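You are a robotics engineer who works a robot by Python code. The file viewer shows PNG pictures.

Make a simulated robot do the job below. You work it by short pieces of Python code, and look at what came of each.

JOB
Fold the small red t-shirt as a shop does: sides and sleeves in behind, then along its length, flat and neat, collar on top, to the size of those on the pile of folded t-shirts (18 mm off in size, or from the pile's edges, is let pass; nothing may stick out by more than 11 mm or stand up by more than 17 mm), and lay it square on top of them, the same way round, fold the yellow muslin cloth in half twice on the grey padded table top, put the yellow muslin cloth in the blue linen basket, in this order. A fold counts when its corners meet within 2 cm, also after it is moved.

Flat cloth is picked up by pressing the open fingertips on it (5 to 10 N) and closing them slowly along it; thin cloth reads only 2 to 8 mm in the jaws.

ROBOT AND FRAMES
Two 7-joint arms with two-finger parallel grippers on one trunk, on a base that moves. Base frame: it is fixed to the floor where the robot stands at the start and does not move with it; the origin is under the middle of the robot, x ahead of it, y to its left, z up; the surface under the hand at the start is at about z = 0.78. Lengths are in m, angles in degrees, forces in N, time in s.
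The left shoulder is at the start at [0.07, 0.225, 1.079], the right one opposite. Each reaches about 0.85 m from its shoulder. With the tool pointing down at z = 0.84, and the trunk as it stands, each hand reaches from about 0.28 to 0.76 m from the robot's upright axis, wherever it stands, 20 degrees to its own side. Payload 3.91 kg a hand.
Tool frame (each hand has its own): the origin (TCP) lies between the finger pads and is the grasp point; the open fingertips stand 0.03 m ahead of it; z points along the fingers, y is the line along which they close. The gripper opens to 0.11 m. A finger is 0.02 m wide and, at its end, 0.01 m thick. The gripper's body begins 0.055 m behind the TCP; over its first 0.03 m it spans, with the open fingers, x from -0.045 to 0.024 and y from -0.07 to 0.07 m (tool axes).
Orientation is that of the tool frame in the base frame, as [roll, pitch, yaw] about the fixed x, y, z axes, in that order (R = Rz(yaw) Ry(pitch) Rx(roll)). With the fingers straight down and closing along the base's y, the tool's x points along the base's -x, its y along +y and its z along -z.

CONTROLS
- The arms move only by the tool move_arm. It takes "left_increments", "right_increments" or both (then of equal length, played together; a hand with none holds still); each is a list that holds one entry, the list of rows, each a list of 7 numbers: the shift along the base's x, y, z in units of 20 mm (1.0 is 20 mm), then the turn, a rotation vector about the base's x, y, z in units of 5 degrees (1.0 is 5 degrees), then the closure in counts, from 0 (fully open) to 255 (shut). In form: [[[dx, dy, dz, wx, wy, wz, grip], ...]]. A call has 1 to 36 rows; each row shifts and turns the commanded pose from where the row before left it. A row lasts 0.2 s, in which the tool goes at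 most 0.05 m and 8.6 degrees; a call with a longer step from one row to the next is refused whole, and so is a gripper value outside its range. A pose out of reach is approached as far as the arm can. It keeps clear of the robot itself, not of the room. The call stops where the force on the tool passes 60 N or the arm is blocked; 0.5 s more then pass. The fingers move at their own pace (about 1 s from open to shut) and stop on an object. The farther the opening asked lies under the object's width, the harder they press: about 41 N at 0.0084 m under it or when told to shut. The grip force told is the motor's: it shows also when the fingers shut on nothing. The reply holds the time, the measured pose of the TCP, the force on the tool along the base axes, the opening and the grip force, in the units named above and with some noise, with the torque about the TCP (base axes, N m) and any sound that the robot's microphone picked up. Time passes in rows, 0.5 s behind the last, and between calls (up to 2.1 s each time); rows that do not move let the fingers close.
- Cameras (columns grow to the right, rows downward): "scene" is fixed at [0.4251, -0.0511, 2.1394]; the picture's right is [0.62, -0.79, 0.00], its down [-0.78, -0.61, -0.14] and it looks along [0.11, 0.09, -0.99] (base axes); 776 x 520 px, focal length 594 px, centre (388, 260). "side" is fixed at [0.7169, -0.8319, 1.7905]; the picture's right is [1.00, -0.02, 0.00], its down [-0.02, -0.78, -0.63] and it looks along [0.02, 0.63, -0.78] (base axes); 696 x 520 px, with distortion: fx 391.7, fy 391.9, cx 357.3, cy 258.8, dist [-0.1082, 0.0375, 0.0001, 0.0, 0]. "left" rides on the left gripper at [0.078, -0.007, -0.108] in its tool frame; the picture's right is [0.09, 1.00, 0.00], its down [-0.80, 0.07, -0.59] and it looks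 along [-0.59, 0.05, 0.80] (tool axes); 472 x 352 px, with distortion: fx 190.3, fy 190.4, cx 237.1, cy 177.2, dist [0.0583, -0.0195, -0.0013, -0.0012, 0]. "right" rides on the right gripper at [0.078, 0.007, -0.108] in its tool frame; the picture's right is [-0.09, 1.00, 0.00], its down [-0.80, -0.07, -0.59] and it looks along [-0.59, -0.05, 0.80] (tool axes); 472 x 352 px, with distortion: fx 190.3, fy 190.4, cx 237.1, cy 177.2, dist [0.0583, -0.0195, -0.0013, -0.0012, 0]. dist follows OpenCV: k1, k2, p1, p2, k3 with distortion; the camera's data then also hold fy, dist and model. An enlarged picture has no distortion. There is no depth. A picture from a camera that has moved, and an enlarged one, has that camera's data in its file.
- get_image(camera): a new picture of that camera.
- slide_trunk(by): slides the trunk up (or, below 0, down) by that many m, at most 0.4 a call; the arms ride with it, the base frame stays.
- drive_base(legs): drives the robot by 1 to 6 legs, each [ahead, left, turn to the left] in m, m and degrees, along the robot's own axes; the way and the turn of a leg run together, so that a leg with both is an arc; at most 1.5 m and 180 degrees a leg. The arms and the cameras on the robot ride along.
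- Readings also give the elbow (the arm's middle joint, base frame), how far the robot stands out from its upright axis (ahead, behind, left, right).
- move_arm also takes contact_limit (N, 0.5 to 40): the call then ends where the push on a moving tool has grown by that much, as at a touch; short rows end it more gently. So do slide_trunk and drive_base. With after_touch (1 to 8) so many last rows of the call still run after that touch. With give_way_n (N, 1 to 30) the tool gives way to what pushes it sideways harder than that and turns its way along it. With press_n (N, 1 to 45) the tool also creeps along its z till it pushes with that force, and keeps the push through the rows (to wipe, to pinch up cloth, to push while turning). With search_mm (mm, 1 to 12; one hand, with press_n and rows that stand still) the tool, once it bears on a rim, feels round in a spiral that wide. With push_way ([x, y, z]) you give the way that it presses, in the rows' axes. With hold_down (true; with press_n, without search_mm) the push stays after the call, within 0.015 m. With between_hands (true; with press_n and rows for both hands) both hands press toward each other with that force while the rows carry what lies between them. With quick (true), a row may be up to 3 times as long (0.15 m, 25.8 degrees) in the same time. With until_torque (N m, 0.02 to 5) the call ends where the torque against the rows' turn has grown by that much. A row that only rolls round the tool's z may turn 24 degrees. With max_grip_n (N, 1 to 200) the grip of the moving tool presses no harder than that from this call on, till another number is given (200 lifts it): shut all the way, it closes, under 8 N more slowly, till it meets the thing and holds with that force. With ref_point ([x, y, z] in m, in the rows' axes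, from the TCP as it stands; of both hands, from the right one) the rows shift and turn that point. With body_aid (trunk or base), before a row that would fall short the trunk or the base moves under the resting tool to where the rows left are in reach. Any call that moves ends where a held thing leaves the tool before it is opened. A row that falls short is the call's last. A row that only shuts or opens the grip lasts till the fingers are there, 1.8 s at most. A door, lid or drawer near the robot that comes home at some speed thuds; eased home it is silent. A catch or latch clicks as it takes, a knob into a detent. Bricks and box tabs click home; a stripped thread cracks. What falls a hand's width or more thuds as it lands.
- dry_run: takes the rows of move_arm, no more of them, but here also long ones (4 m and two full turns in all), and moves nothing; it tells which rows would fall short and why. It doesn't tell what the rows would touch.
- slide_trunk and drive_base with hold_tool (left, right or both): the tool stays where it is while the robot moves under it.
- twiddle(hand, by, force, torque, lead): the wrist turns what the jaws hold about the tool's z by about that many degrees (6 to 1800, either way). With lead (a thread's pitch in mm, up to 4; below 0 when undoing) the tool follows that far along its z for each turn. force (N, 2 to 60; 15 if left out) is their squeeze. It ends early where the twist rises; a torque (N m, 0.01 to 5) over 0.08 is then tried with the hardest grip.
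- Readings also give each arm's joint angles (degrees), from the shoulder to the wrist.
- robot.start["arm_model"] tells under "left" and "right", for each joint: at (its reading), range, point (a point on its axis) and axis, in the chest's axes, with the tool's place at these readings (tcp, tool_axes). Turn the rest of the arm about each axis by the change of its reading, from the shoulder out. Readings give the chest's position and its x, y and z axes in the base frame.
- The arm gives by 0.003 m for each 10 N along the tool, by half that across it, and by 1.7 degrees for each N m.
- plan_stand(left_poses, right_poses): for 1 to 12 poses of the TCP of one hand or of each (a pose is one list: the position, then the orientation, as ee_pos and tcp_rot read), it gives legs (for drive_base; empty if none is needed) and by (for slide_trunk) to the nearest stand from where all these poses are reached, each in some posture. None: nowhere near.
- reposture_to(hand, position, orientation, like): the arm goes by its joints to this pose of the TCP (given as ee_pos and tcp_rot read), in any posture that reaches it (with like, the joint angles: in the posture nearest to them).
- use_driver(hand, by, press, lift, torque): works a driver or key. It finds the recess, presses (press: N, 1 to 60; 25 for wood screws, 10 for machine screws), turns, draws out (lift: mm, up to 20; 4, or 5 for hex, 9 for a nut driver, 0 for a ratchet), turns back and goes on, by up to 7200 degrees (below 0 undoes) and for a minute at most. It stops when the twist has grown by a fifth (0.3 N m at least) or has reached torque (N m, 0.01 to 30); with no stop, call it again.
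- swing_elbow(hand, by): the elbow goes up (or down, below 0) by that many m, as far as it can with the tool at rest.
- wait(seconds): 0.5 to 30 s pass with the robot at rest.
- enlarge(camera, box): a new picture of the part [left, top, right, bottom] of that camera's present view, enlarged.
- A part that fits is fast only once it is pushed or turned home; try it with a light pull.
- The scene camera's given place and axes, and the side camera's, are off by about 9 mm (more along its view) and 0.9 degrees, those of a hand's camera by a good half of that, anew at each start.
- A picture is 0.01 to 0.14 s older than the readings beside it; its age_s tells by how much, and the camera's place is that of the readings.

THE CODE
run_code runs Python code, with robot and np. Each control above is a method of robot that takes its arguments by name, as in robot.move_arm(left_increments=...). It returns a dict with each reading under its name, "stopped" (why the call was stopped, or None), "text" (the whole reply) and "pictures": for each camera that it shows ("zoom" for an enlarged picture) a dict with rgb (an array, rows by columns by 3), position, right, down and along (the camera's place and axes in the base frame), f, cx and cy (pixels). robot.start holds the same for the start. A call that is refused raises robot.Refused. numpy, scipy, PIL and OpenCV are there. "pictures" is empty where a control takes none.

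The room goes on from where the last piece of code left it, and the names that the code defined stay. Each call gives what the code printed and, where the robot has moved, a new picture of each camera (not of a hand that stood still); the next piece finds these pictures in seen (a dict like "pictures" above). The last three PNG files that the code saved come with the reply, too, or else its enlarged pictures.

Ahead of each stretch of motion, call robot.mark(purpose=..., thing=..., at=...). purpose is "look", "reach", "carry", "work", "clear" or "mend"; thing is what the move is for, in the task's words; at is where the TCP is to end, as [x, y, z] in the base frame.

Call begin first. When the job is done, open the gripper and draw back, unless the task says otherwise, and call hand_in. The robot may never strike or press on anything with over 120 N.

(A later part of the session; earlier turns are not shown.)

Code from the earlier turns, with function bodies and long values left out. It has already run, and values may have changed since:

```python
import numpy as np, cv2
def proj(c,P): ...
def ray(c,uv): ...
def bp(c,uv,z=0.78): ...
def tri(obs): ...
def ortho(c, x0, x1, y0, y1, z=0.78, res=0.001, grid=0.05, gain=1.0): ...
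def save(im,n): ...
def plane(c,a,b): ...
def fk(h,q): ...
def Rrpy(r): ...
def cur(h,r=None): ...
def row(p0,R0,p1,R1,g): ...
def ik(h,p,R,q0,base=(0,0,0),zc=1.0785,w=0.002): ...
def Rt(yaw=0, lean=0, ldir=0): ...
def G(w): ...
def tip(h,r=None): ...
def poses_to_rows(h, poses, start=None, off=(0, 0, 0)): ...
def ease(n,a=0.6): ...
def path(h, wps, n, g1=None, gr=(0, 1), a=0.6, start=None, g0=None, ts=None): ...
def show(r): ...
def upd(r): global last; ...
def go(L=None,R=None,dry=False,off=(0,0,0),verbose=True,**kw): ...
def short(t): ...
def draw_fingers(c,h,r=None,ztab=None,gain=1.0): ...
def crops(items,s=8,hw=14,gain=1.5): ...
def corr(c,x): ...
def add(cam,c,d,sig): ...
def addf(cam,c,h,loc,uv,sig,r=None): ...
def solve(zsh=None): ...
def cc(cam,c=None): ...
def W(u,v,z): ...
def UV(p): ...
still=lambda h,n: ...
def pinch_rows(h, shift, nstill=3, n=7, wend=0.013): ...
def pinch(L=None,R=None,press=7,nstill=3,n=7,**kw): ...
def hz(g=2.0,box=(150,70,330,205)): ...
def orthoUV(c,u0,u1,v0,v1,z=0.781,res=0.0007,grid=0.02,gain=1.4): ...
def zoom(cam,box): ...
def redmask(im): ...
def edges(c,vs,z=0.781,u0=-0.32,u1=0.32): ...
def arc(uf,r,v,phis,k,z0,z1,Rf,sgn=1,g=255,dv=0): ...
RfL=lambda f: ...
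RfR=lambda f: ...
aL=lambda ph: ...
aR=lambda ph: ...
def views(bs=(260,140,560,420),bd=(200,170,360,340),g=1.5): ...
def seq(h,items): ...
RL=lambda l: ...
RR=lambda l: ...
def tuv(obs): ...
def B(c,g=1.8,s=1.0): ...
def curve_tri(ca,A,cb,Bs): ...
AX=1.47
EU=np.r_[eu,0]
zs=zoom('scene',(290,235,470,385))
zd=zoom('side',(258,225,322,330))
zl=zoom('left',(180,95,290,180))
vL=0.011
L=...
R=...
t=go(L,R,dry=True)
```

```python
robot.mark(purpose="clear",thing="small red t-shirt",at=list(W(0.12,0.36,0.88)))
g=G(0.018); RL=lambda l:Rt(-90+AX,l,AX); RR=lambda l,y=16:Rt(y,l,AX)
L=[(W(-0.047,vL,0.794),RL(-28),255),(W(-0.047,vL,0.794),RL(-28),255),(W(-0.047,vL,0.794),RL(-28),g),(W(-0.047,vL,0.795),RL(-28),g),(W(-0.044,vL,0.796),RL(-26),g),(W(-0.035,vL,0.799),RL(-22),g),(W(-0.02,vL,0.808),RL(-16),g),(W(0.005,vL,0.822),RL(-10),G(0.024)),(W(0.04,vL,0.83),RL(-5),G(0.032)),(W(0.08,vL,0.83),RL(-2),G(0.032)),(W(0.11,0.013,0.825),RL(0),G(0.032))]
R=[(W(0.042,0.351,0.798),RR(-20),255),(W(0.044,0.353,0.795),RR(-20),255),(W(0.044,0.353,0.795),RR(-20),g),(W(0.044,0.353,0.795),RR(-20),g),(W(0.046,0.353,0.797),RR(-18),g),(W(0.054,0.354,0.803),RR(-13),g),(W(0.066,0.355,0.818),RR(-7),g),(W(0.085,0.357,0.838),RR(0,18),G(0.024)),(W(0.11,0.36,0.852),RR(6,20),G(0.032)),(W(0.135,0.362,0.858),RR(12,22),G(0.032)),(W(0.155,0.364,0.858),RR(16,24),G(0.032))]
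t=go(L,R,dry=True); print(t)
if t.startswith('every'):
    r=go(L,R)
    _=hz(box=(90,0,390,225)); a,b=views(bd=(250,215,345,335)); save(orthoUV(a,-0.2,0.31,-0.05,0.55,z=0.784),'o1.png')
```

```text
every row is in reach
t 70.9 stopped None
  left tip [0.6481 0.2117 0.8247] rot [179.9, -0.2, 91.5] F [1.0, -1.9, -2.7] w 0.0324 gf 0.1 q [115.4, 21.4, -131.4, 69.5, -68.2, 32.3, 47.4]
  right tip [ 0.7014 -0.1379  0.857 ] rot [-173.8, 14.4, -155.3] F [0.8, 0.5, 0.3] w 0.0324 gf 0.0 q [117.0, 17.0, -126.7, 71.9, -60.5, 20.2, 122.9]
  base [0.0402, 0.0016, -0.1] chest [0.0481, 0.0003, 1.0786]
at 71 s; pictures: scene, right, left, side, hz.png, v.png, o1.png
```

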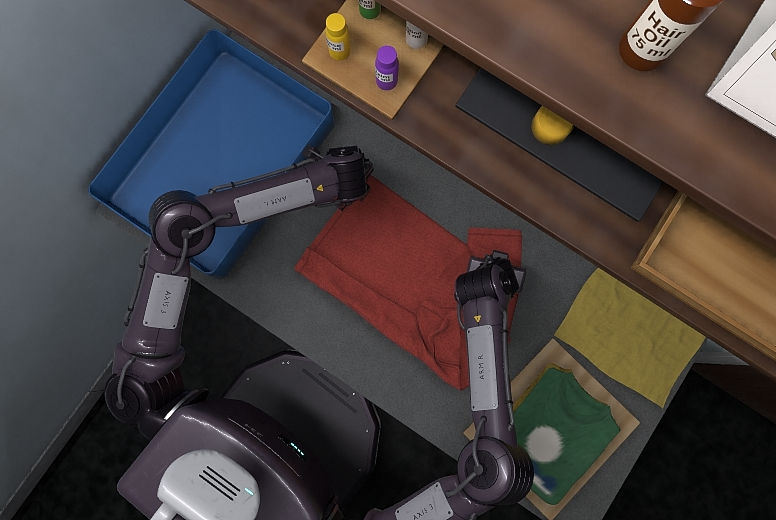

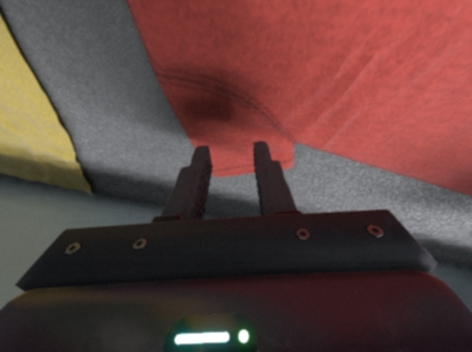

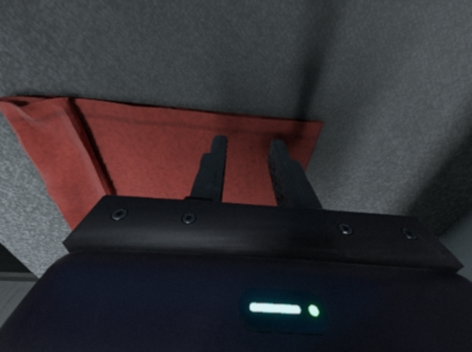

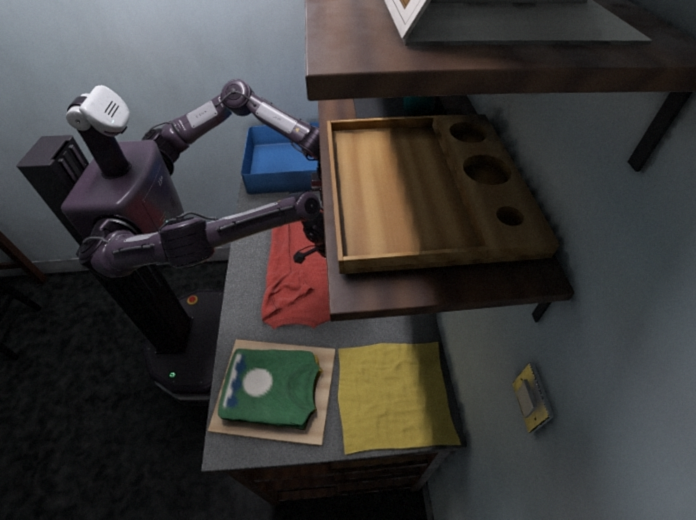

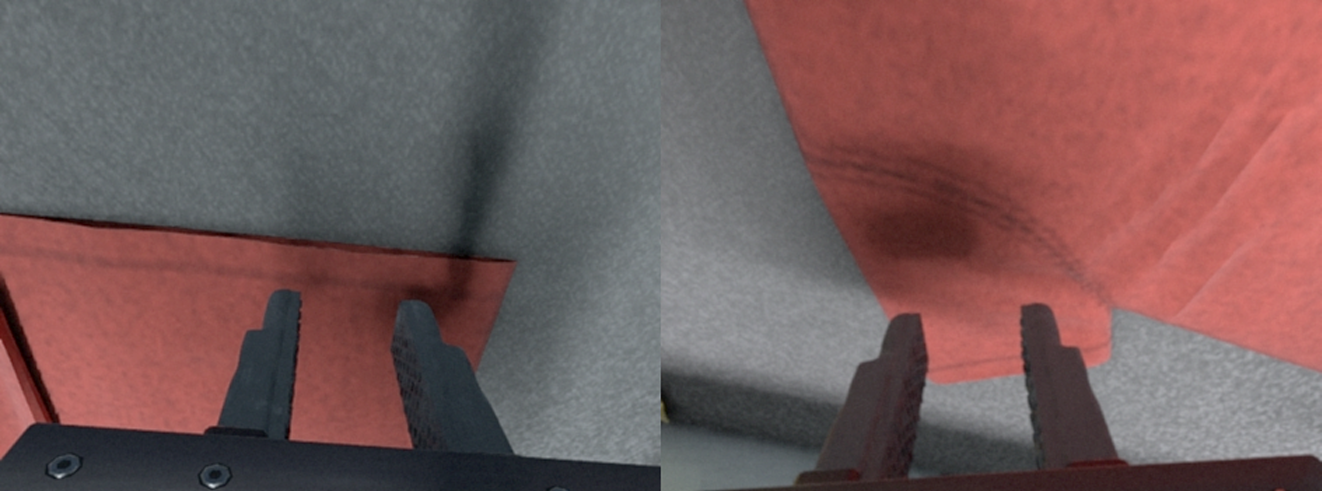

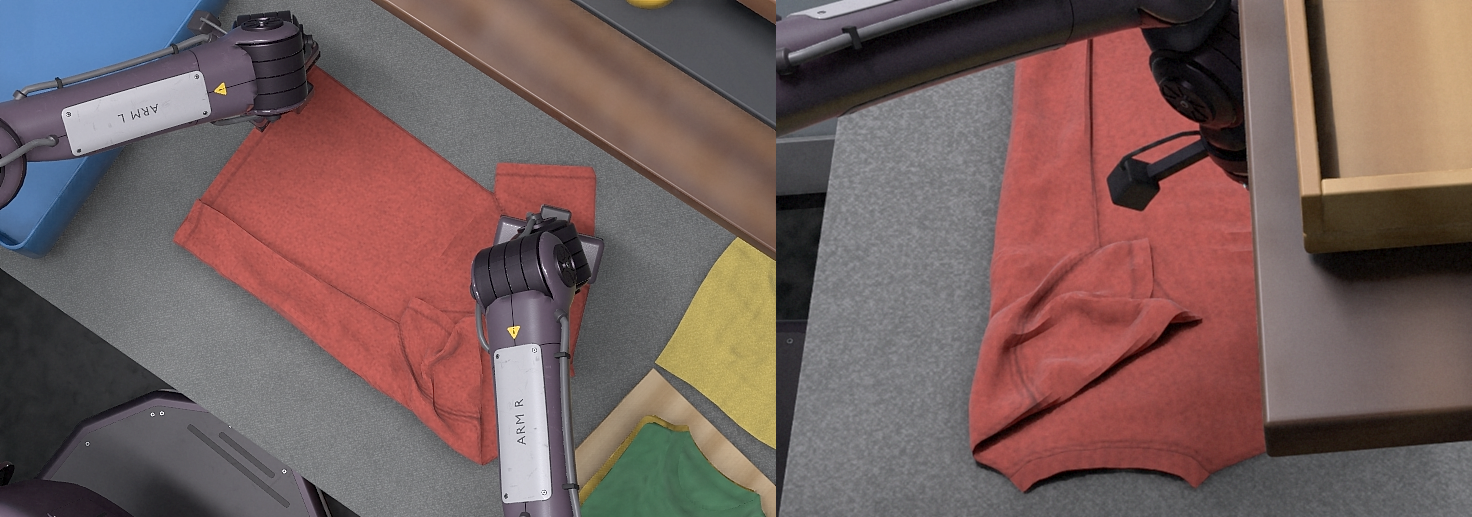

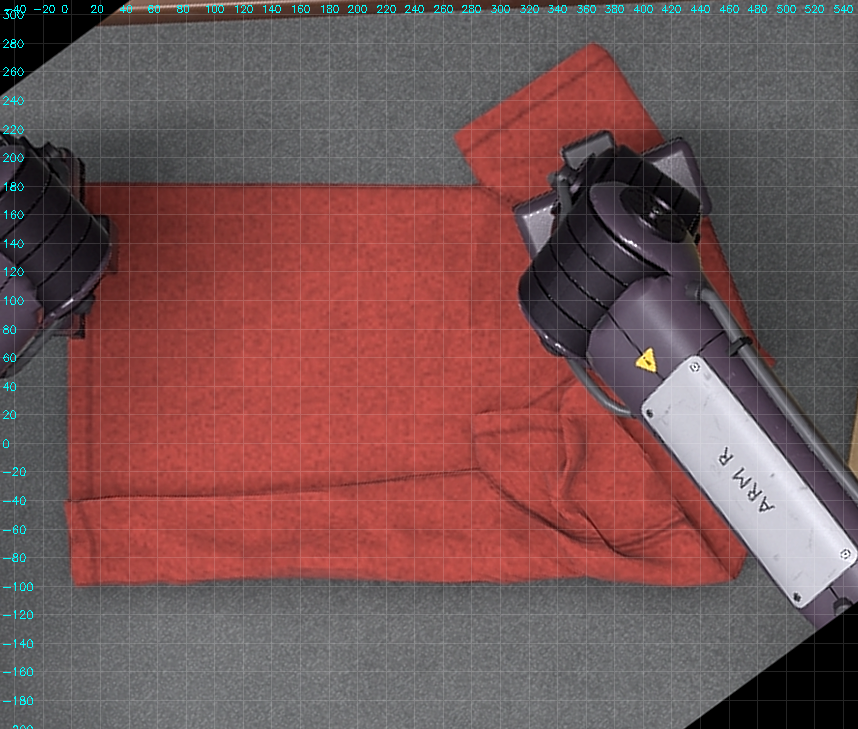

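```python
HD=35.0
for lean in (16,20,24):
    L=path('left',[(W(0.163,0.016,0.781),Rt(-90+AX))],7)
    R=path('right',[(W(0.235,0.361,0.835),Rt(HD,lean,HD)),(W(0.264,0.359,0.783),Rt(HD,lean,HD))],7)
    print(lean,short(go(L,R,dry=True)))
```

```text
16 right row 6, 7  short by 0.02 m and 0.0
20 OK
24 OK
at 71 s; pictures: scene, side
```

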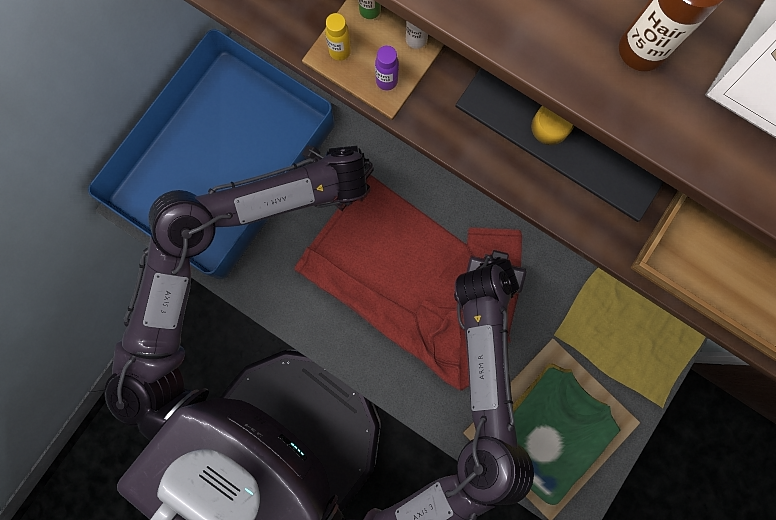

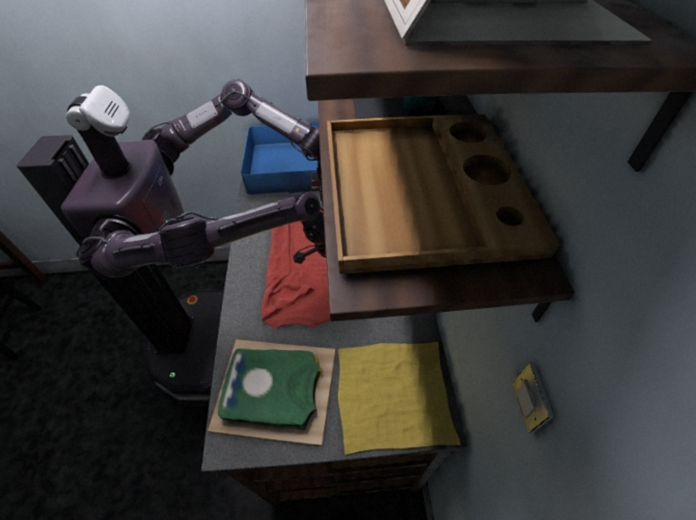

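```python
robot.mark(purpose="reach",thing="small red t-shirt",at=list(W(0.163,0.016,0.812)))
L=path('left',[(W(0.150,0.016,0.812),Rt(-90+AX)),(W(0.163,0.016,0.792),Rt(-90+AX))],7)
R=path('right',[(W(0.235,0.361,0.83),Rt(HD,22,HD)),(W(0.262,0.360,0.796),Rt(HD,22,HD))],7,g1=G(0.029),gr=(0,0.3))
r=go(L,R)
zl=zoom('left',(170,85,320,198)); zr=zoom('right',(160,85,310,198))
save(cv2.resize(np.hstack([draw_fingers(zl,'left',ztab=0.782,gain=2.2),draw_fingers(zr,'right',ztab=0.782,gain=1.6)]),None,fx=1.5,fy=1.5),'o1.png')
save(np.hstack([orthoUV(zl,0.12,0.22,-0.03,0.06,res=0.0002,grid=0.01,gain=2.2),orthoUV(zr,0.21,0.31,0.31,0.41,res=0.0002,grid=0.01,gain=1.6)]),'o2.png')
```

```text
t 73.5 stopped None
  left tip [0.7005 0.2111 0.7923] rot [179.9, -0.1, 91.6] F [2.7, 1.1, -0.7] w 0.0324 gf 0.1 q [104.8, 10.2, -134.8, 44.9, -68.4, 39.2, 38.2]
  right tip [ 0.8087 -0.1304  0.7978] rot [179.9, 22.0, -144.9] F [2.8, 1.7, -1.9] w 0.0293 gf 0.0 q [97.2, 3.9, -131.5, 28.9, -46.0, 38.3, 100.7]
  base [0.0402, 0.0016, -0.1] chest [0.0485, 0.0002, 1.0784]
at 74 s; pictures: scene, right, left, side, o1.png, o2.png
```

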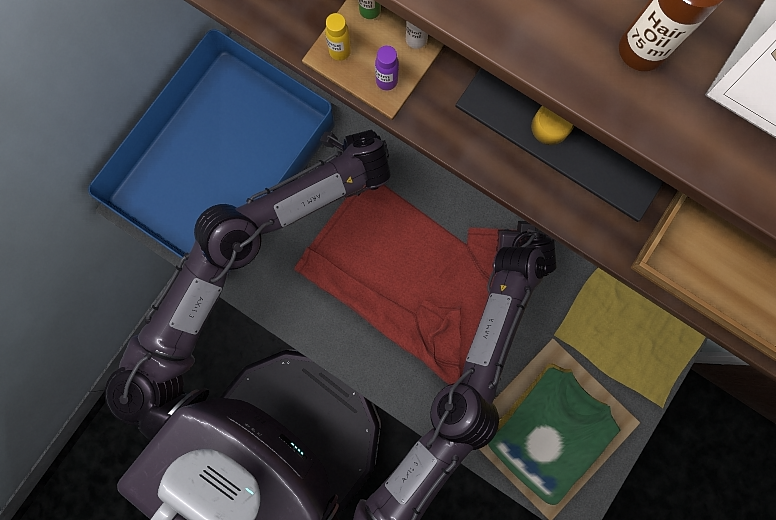

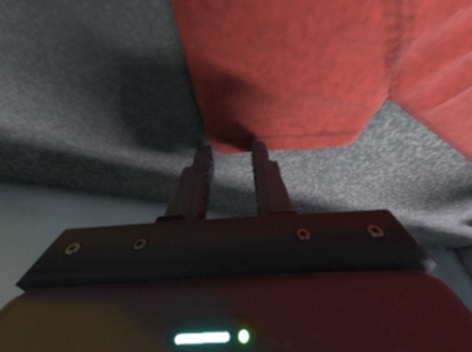

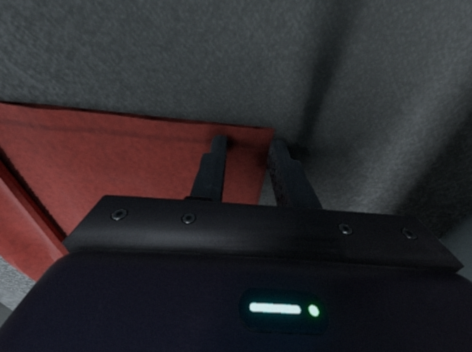

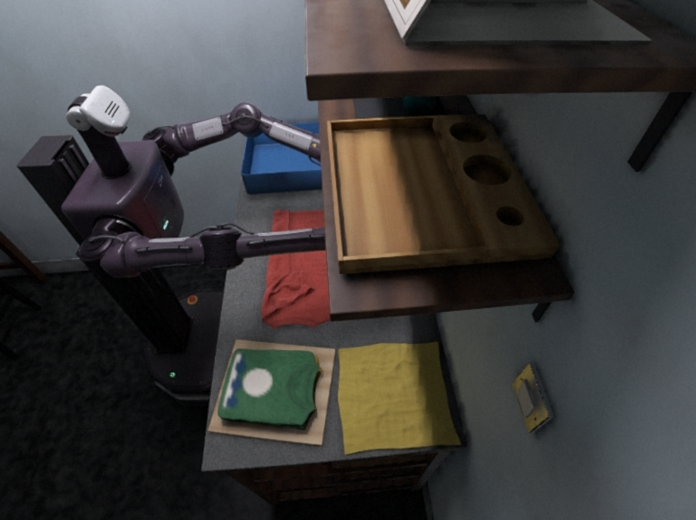

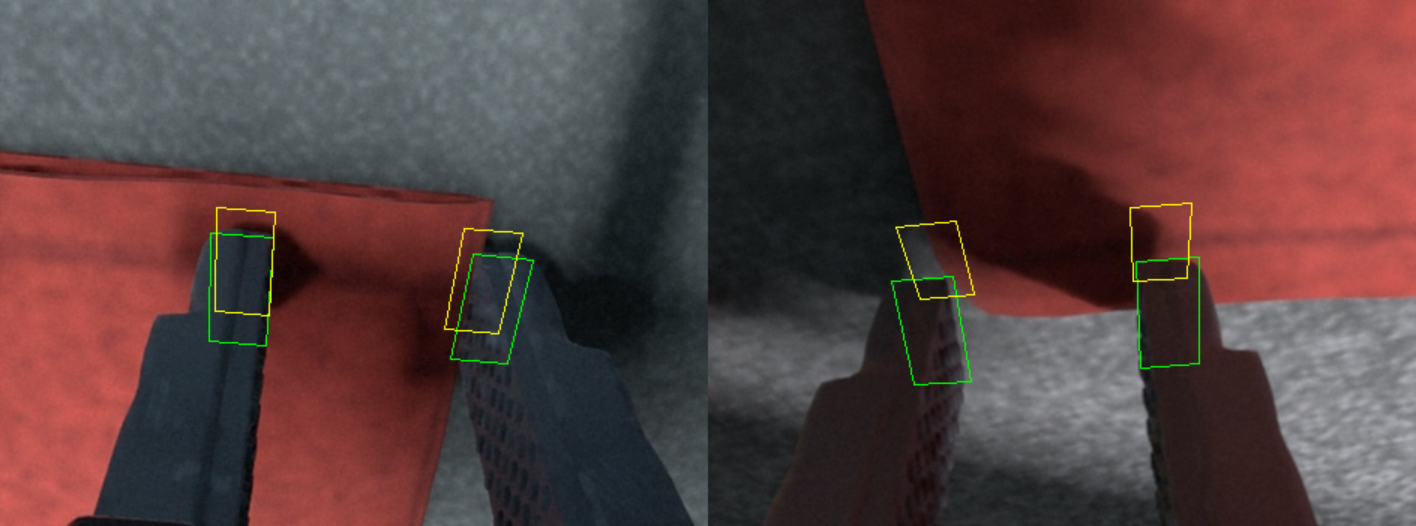

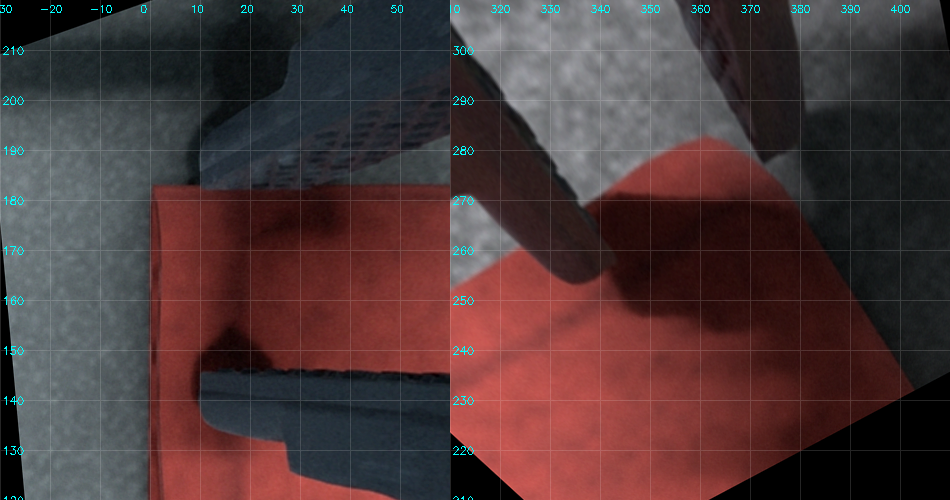

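```python
robot.mark(purpose="work",thing="small red t-shirt",at=list(W(0.15,0.016,0.812)))
L=path('left',[(W(0.163,0.016,0.7835),Rt(-90+AX))],2)
R=path('right',[(W(0.2645,0.3585,0.7875),Rt(HD,22,HD))],2)
r=go(L,R)
dR=np.array([np.cos(np.radians(125)),np.sin(np.radians(125)),0])
r=pinch(-EU,0.6*dR,nstill=6,n=5,push_way=[0,0,-1])
print(UV(tip('left')),UV(tip('right')))
_=hz(box=(160,85,320,205))
```

```text
t 75.0 stopped None
  left tip [0.701  0.211  0.7835] rot [-179.8, 0.4, 91.5] F [1.2, 1.0, -1.2] w 0.0339 gf 0.2 q [103.6, 10.1, -134.8, 43.9, -67.8, 39.5, 37.9]
  right tip [ 0.8111 -0.129   0.7866] rot [179.8, 21.9, -144.9] F [3.8, 1.4, 1.1] w 0.0293 gf 0.1 q [95.1, 2.3, -132.9, 25.6, -44.8, 39.7, 101.1]
  base [0.0402, 0.0016, -0.1] chest [0.0487, 0.0002, 1.0784]
t 78.7 stopped None
  left tip [0.6885 0.21   0.7826] rot [179.9, 0.4, 91.7] F [5.9, -0.3, 6.4] w 0.0051 gf 7.9 q [104.9, 13.9, -131.5, 50.6, -67.9, 34.8, 40.1]
  right tip [ 0.8077 -0.1259  0.7855] rot [179.9, 22.2, -145.2] F [2.6, -0.9, 6.5] w 0.0043 gf 5.3 q [95.4, 3.1, -131.0, 27.7, -45.5, 37.4, 100.9]
  base [0.0403, 0.0016, -0.1] chest [0.0472, 0.0, 1.0785]
[[0.1506 0.0163]] [[0.2612 0.3551]]
at 79 s; pictures: scene, right, left, side, hz.png
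```

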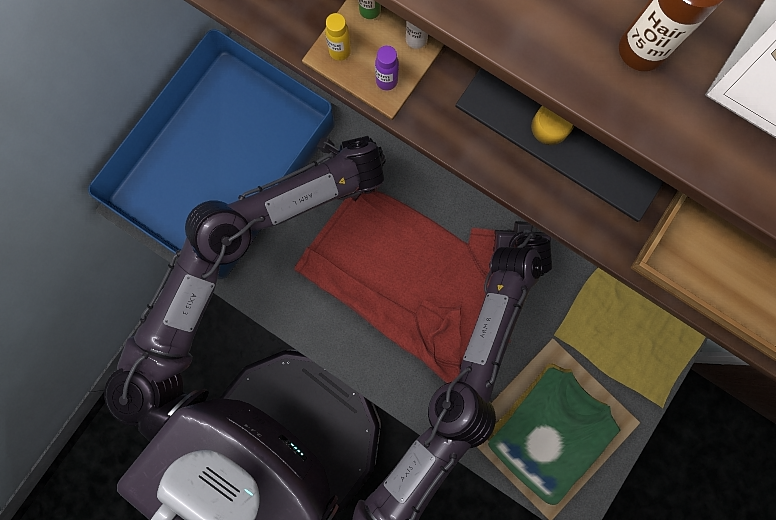

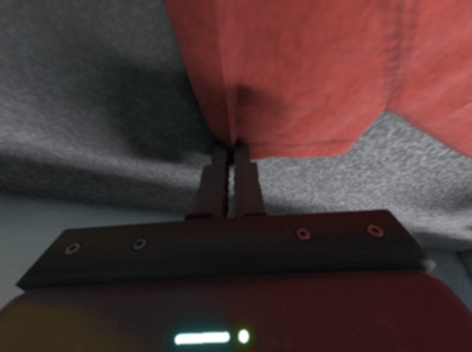

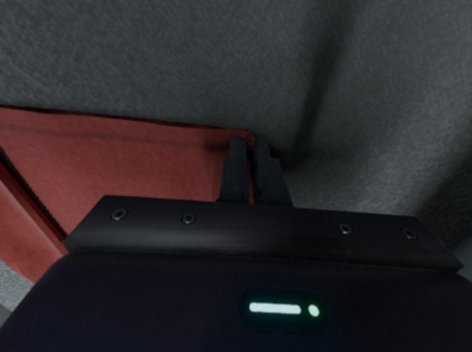

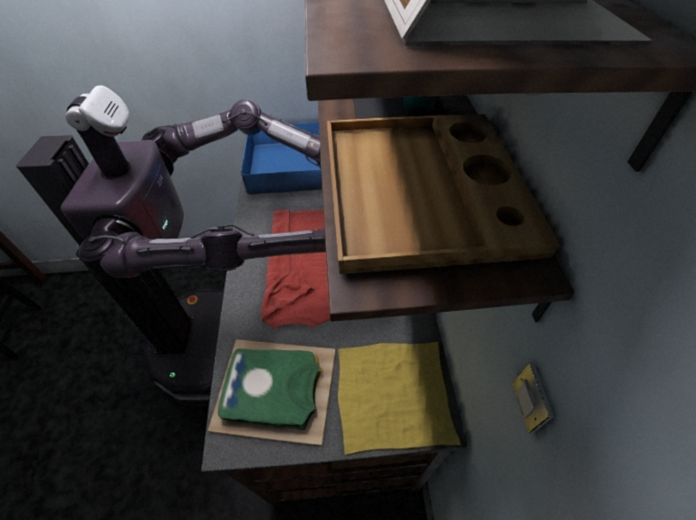

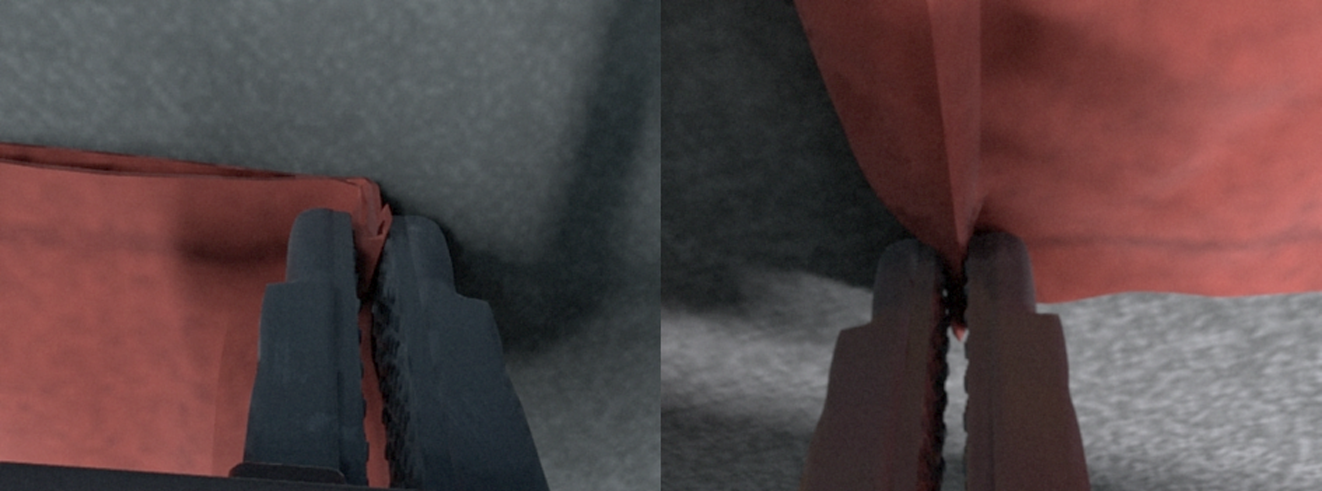

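```python
fs=ease(20,0.5)
def far(fs):
    L=[];R=[]
    for f in fs:
        a=np.pi*f*0.95
        L.append((W(0.097+0.0525*np.cos(a)-0.0,0.016,0.7835+0.006*f+0.88*0.051*np.sin(a)),Rt(-90+AX,28*f,AX),255))
        rr=0.164-0.012*min(1,f*2)
        R.append((W(0.097+rr*np.cos(a),0.355-0.005*min(1,3*f),0.787+0.0*f+0.82*rr*np.sin(a)),Rt(HD+110*f,22-7*f,HD*(1-f)),255))
    return L,R
L,R=far(fs)
print(UV(L[-1][0]),L[-1][0][2],UV(R[-1][0]),R[-1][0][2])
t=go(L,R,dry=True); print(t)
if t.startswith('every'):
    robot.mark(purpose="work",thing="small red t-shirt",at=list(W(0.045,0.016,0.82)))
    r=go(L,R)
    _=hz(box=(90,0,390,225)); a,b=views(bd=(250,215,345,335)); save(orthoUV(a,-0.16,0.2,-0.05,0.55,z=0.784),'o1.png')
```

```text
[[0.0451 0.016 ]] 0.7965207787910056 [[-0.0531  0.35  ]] 0.8064979917226144
every row is in reach
t 84.3 stopped None
  left tip [0.5825 0.2075 0.7923] rot [152.3, -0.3, 91.3] F [3.5, 1.0, 2.1] w 0.0051 gf 6.7 q [113.6, 48.4, -122.7, 114.9, -58.6, -17.5, 63.7]
  right tip [ 0.494  -0.1264  0.8016] rot [-171.2, -12.3, -36.0] F [-0.2, 0.6, -0.6] w 0.0023 gf 41.1 q [126.4, 30.5, -129.1, 122.9, -57.1, 1.0, 31.4]
  base [0.0402, 0.0016, -0.1] chest [0.0468, 0.0005, 1.0789]
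at 84 s; pictures: scene, right, left, side, hz.png, v.png, o1.png
```

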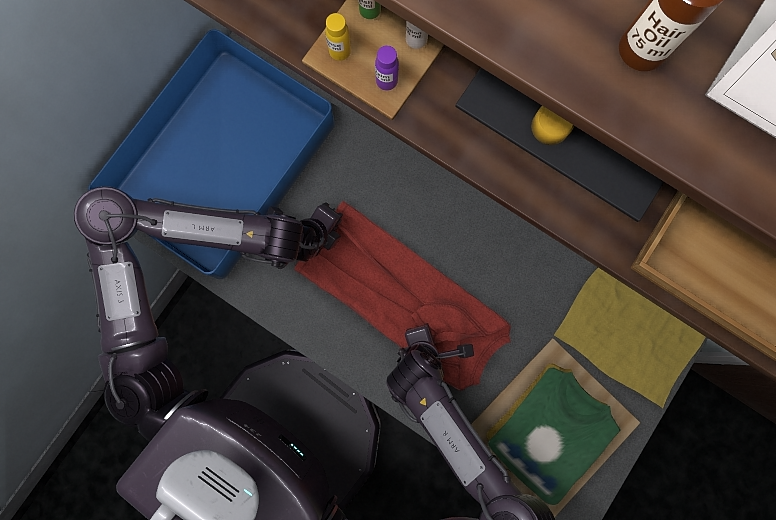

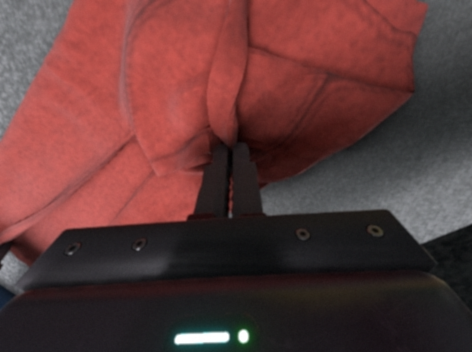

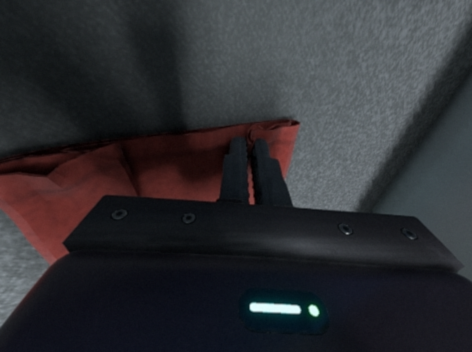

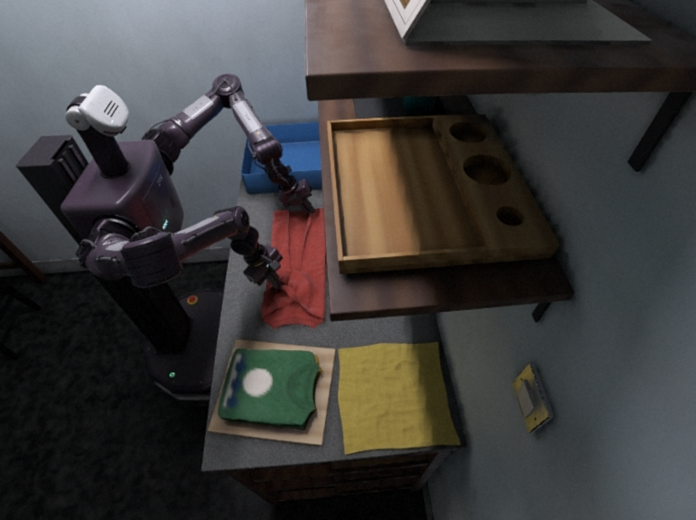

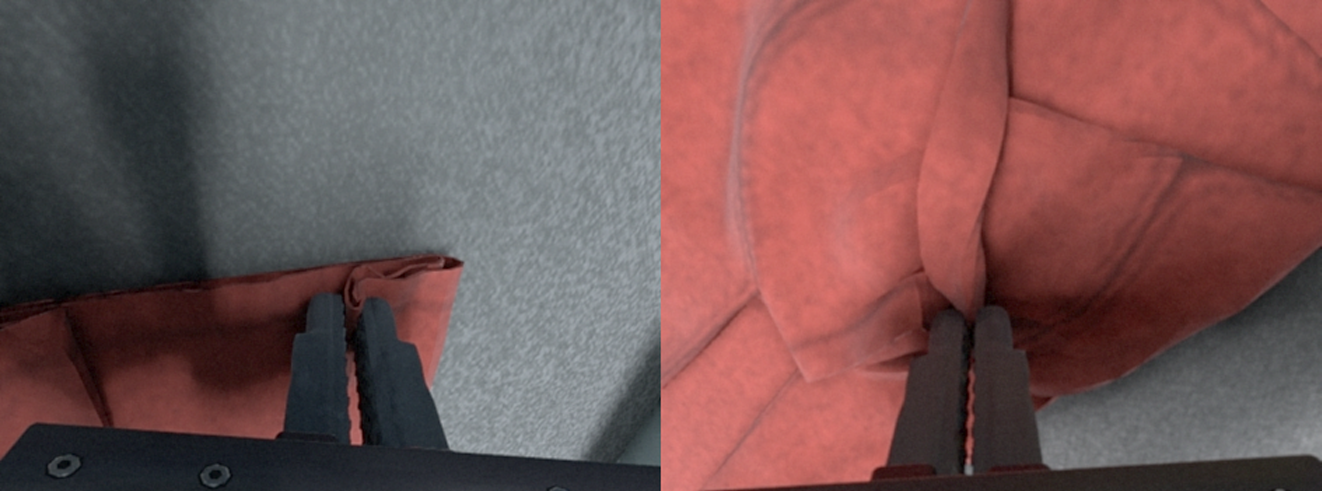

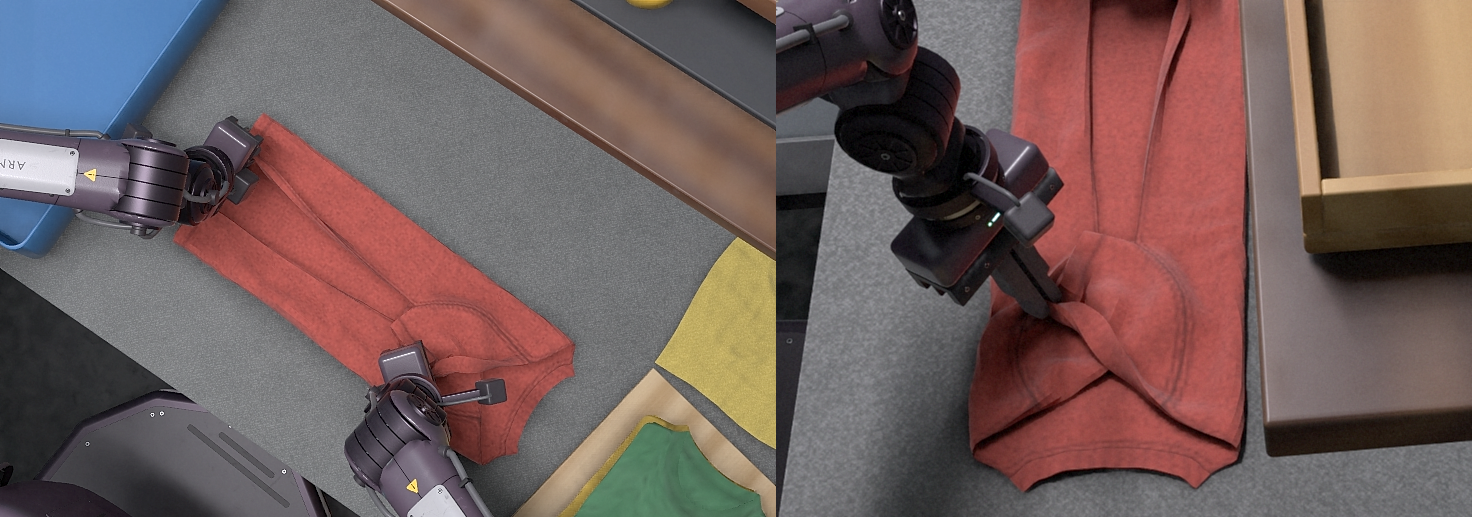

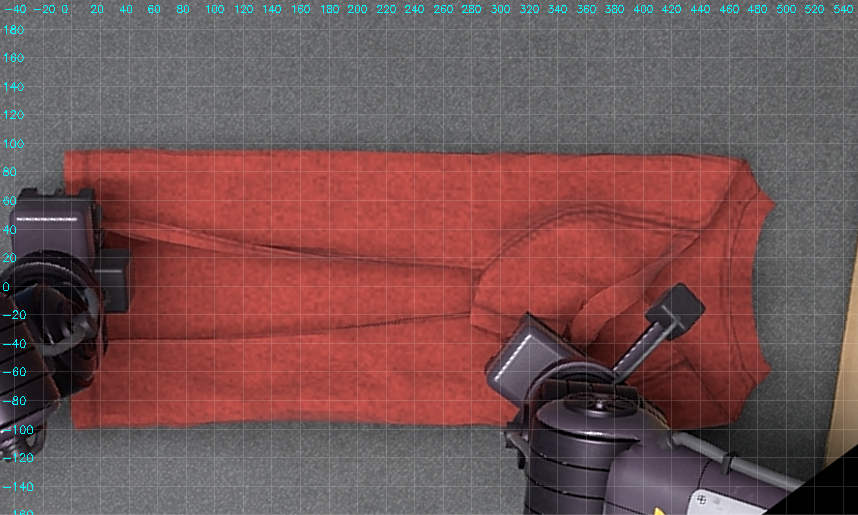

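```python
robot.mark(purpose="clear",thing="small red t-shirt",at=list(W(-0.07,0.0,0.90)))
g=G(0.017); RL=lambda l,y=-90+AX:Rt(y,l,AX); RR=lambda l,y=145:Rt(y,l,0)
v=0.016
L=[(W(0.046,v,0.793),RL(28),255),(W(0.046,v,0.794),RL(28),g),(W(0.046,v,0.795),RL(27),g),(W(0.043,v,0.795),RL(24),g),(W(0.036,v,0.794),RL(19),g),(W(0.026,v,0.793),RL(14),g),(W(0.015,v,0.793),RL(10),g),(W(0.005,v,0.794),RL(8),g),(W(-0.005,v,0.805),RL(8),g),(W(-0.018,v-0.002,0.83),RL(8,-83),G(0.024)),(W(-0.035,v-0.006,0.86),RL(9,-76),G(0.032)),(W(-0.05,v-0.01,0.88),RL(10,-69),G(0.036)),(W(-0.06,0.0,0.89),RL(11,-62),G(0.036))]
R=[(W(-0.053,0.350,0.798),RR(15),255),(W(-0.053,0.350,0.798),RR(15),g),(W(-0.053,0.350,0.798),RR(15),g),(W(-0.055,0.349,0.799),RR(15),g),(W(-0.061,0.345,0.804),RR(14),g),(W(-0.068,0.340,0.818),RR(12),g),(W(-0.070,0.338,0.84),RR(10),g),(W(-0.062,0.34,0.862),RR(8,148),G(0.024)),(W(-0.04,0.34,0.88),RR(6,153),G(0.032)),(W(-0.01,0.338,0.89),RR(4,158),G(0.036)),(W(0.025,0.335,0.895),RR(2,162),G(0.036)),(W(0.055,0.33,0.897),RR(0,165),G(0.036)),(W(0.07,0.328,0.897),RR(0,166),G(0.036))]
t=go(L,R,dry=True); print(t)
if t.startswith('every'):
    r=go(L,R)
    _=hz(box=(90,0,390,225)); a,b=views(bd=(250,195,345,335)); save(orthoUV(a,-0.16,0.2,-0.05,0.55,z=0.784),'o1.png')
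```

```text
every row is in reach
t 88.1 stopped None
  left tip [0.4772 0.2213 0.8897] rot [170.1, 4.9, 117.7] F [2.6, 1.9, -0.9] w 0.0359 gf 0.0 q [136.1, 53.3, -122.2, 125.6, -76.0, 14.3, 96.4]
  right tip [ 0.6141 -0.1034  0.8974] rot [-179.9, 0.0, -14.0] F [0.6, 2.4, -0.6] w 0.0355 gf 0.0 q [126.3, 10.8, -130.7, 76.2, -66.7, 41.9, -14.8]
  base [0.0402, 0.0016, -0.1] chest [0.0469, 0.0009, 1.0791]
at 88 s; pictures: scene, right, left, side, hz.png, v.png, o1.png
```

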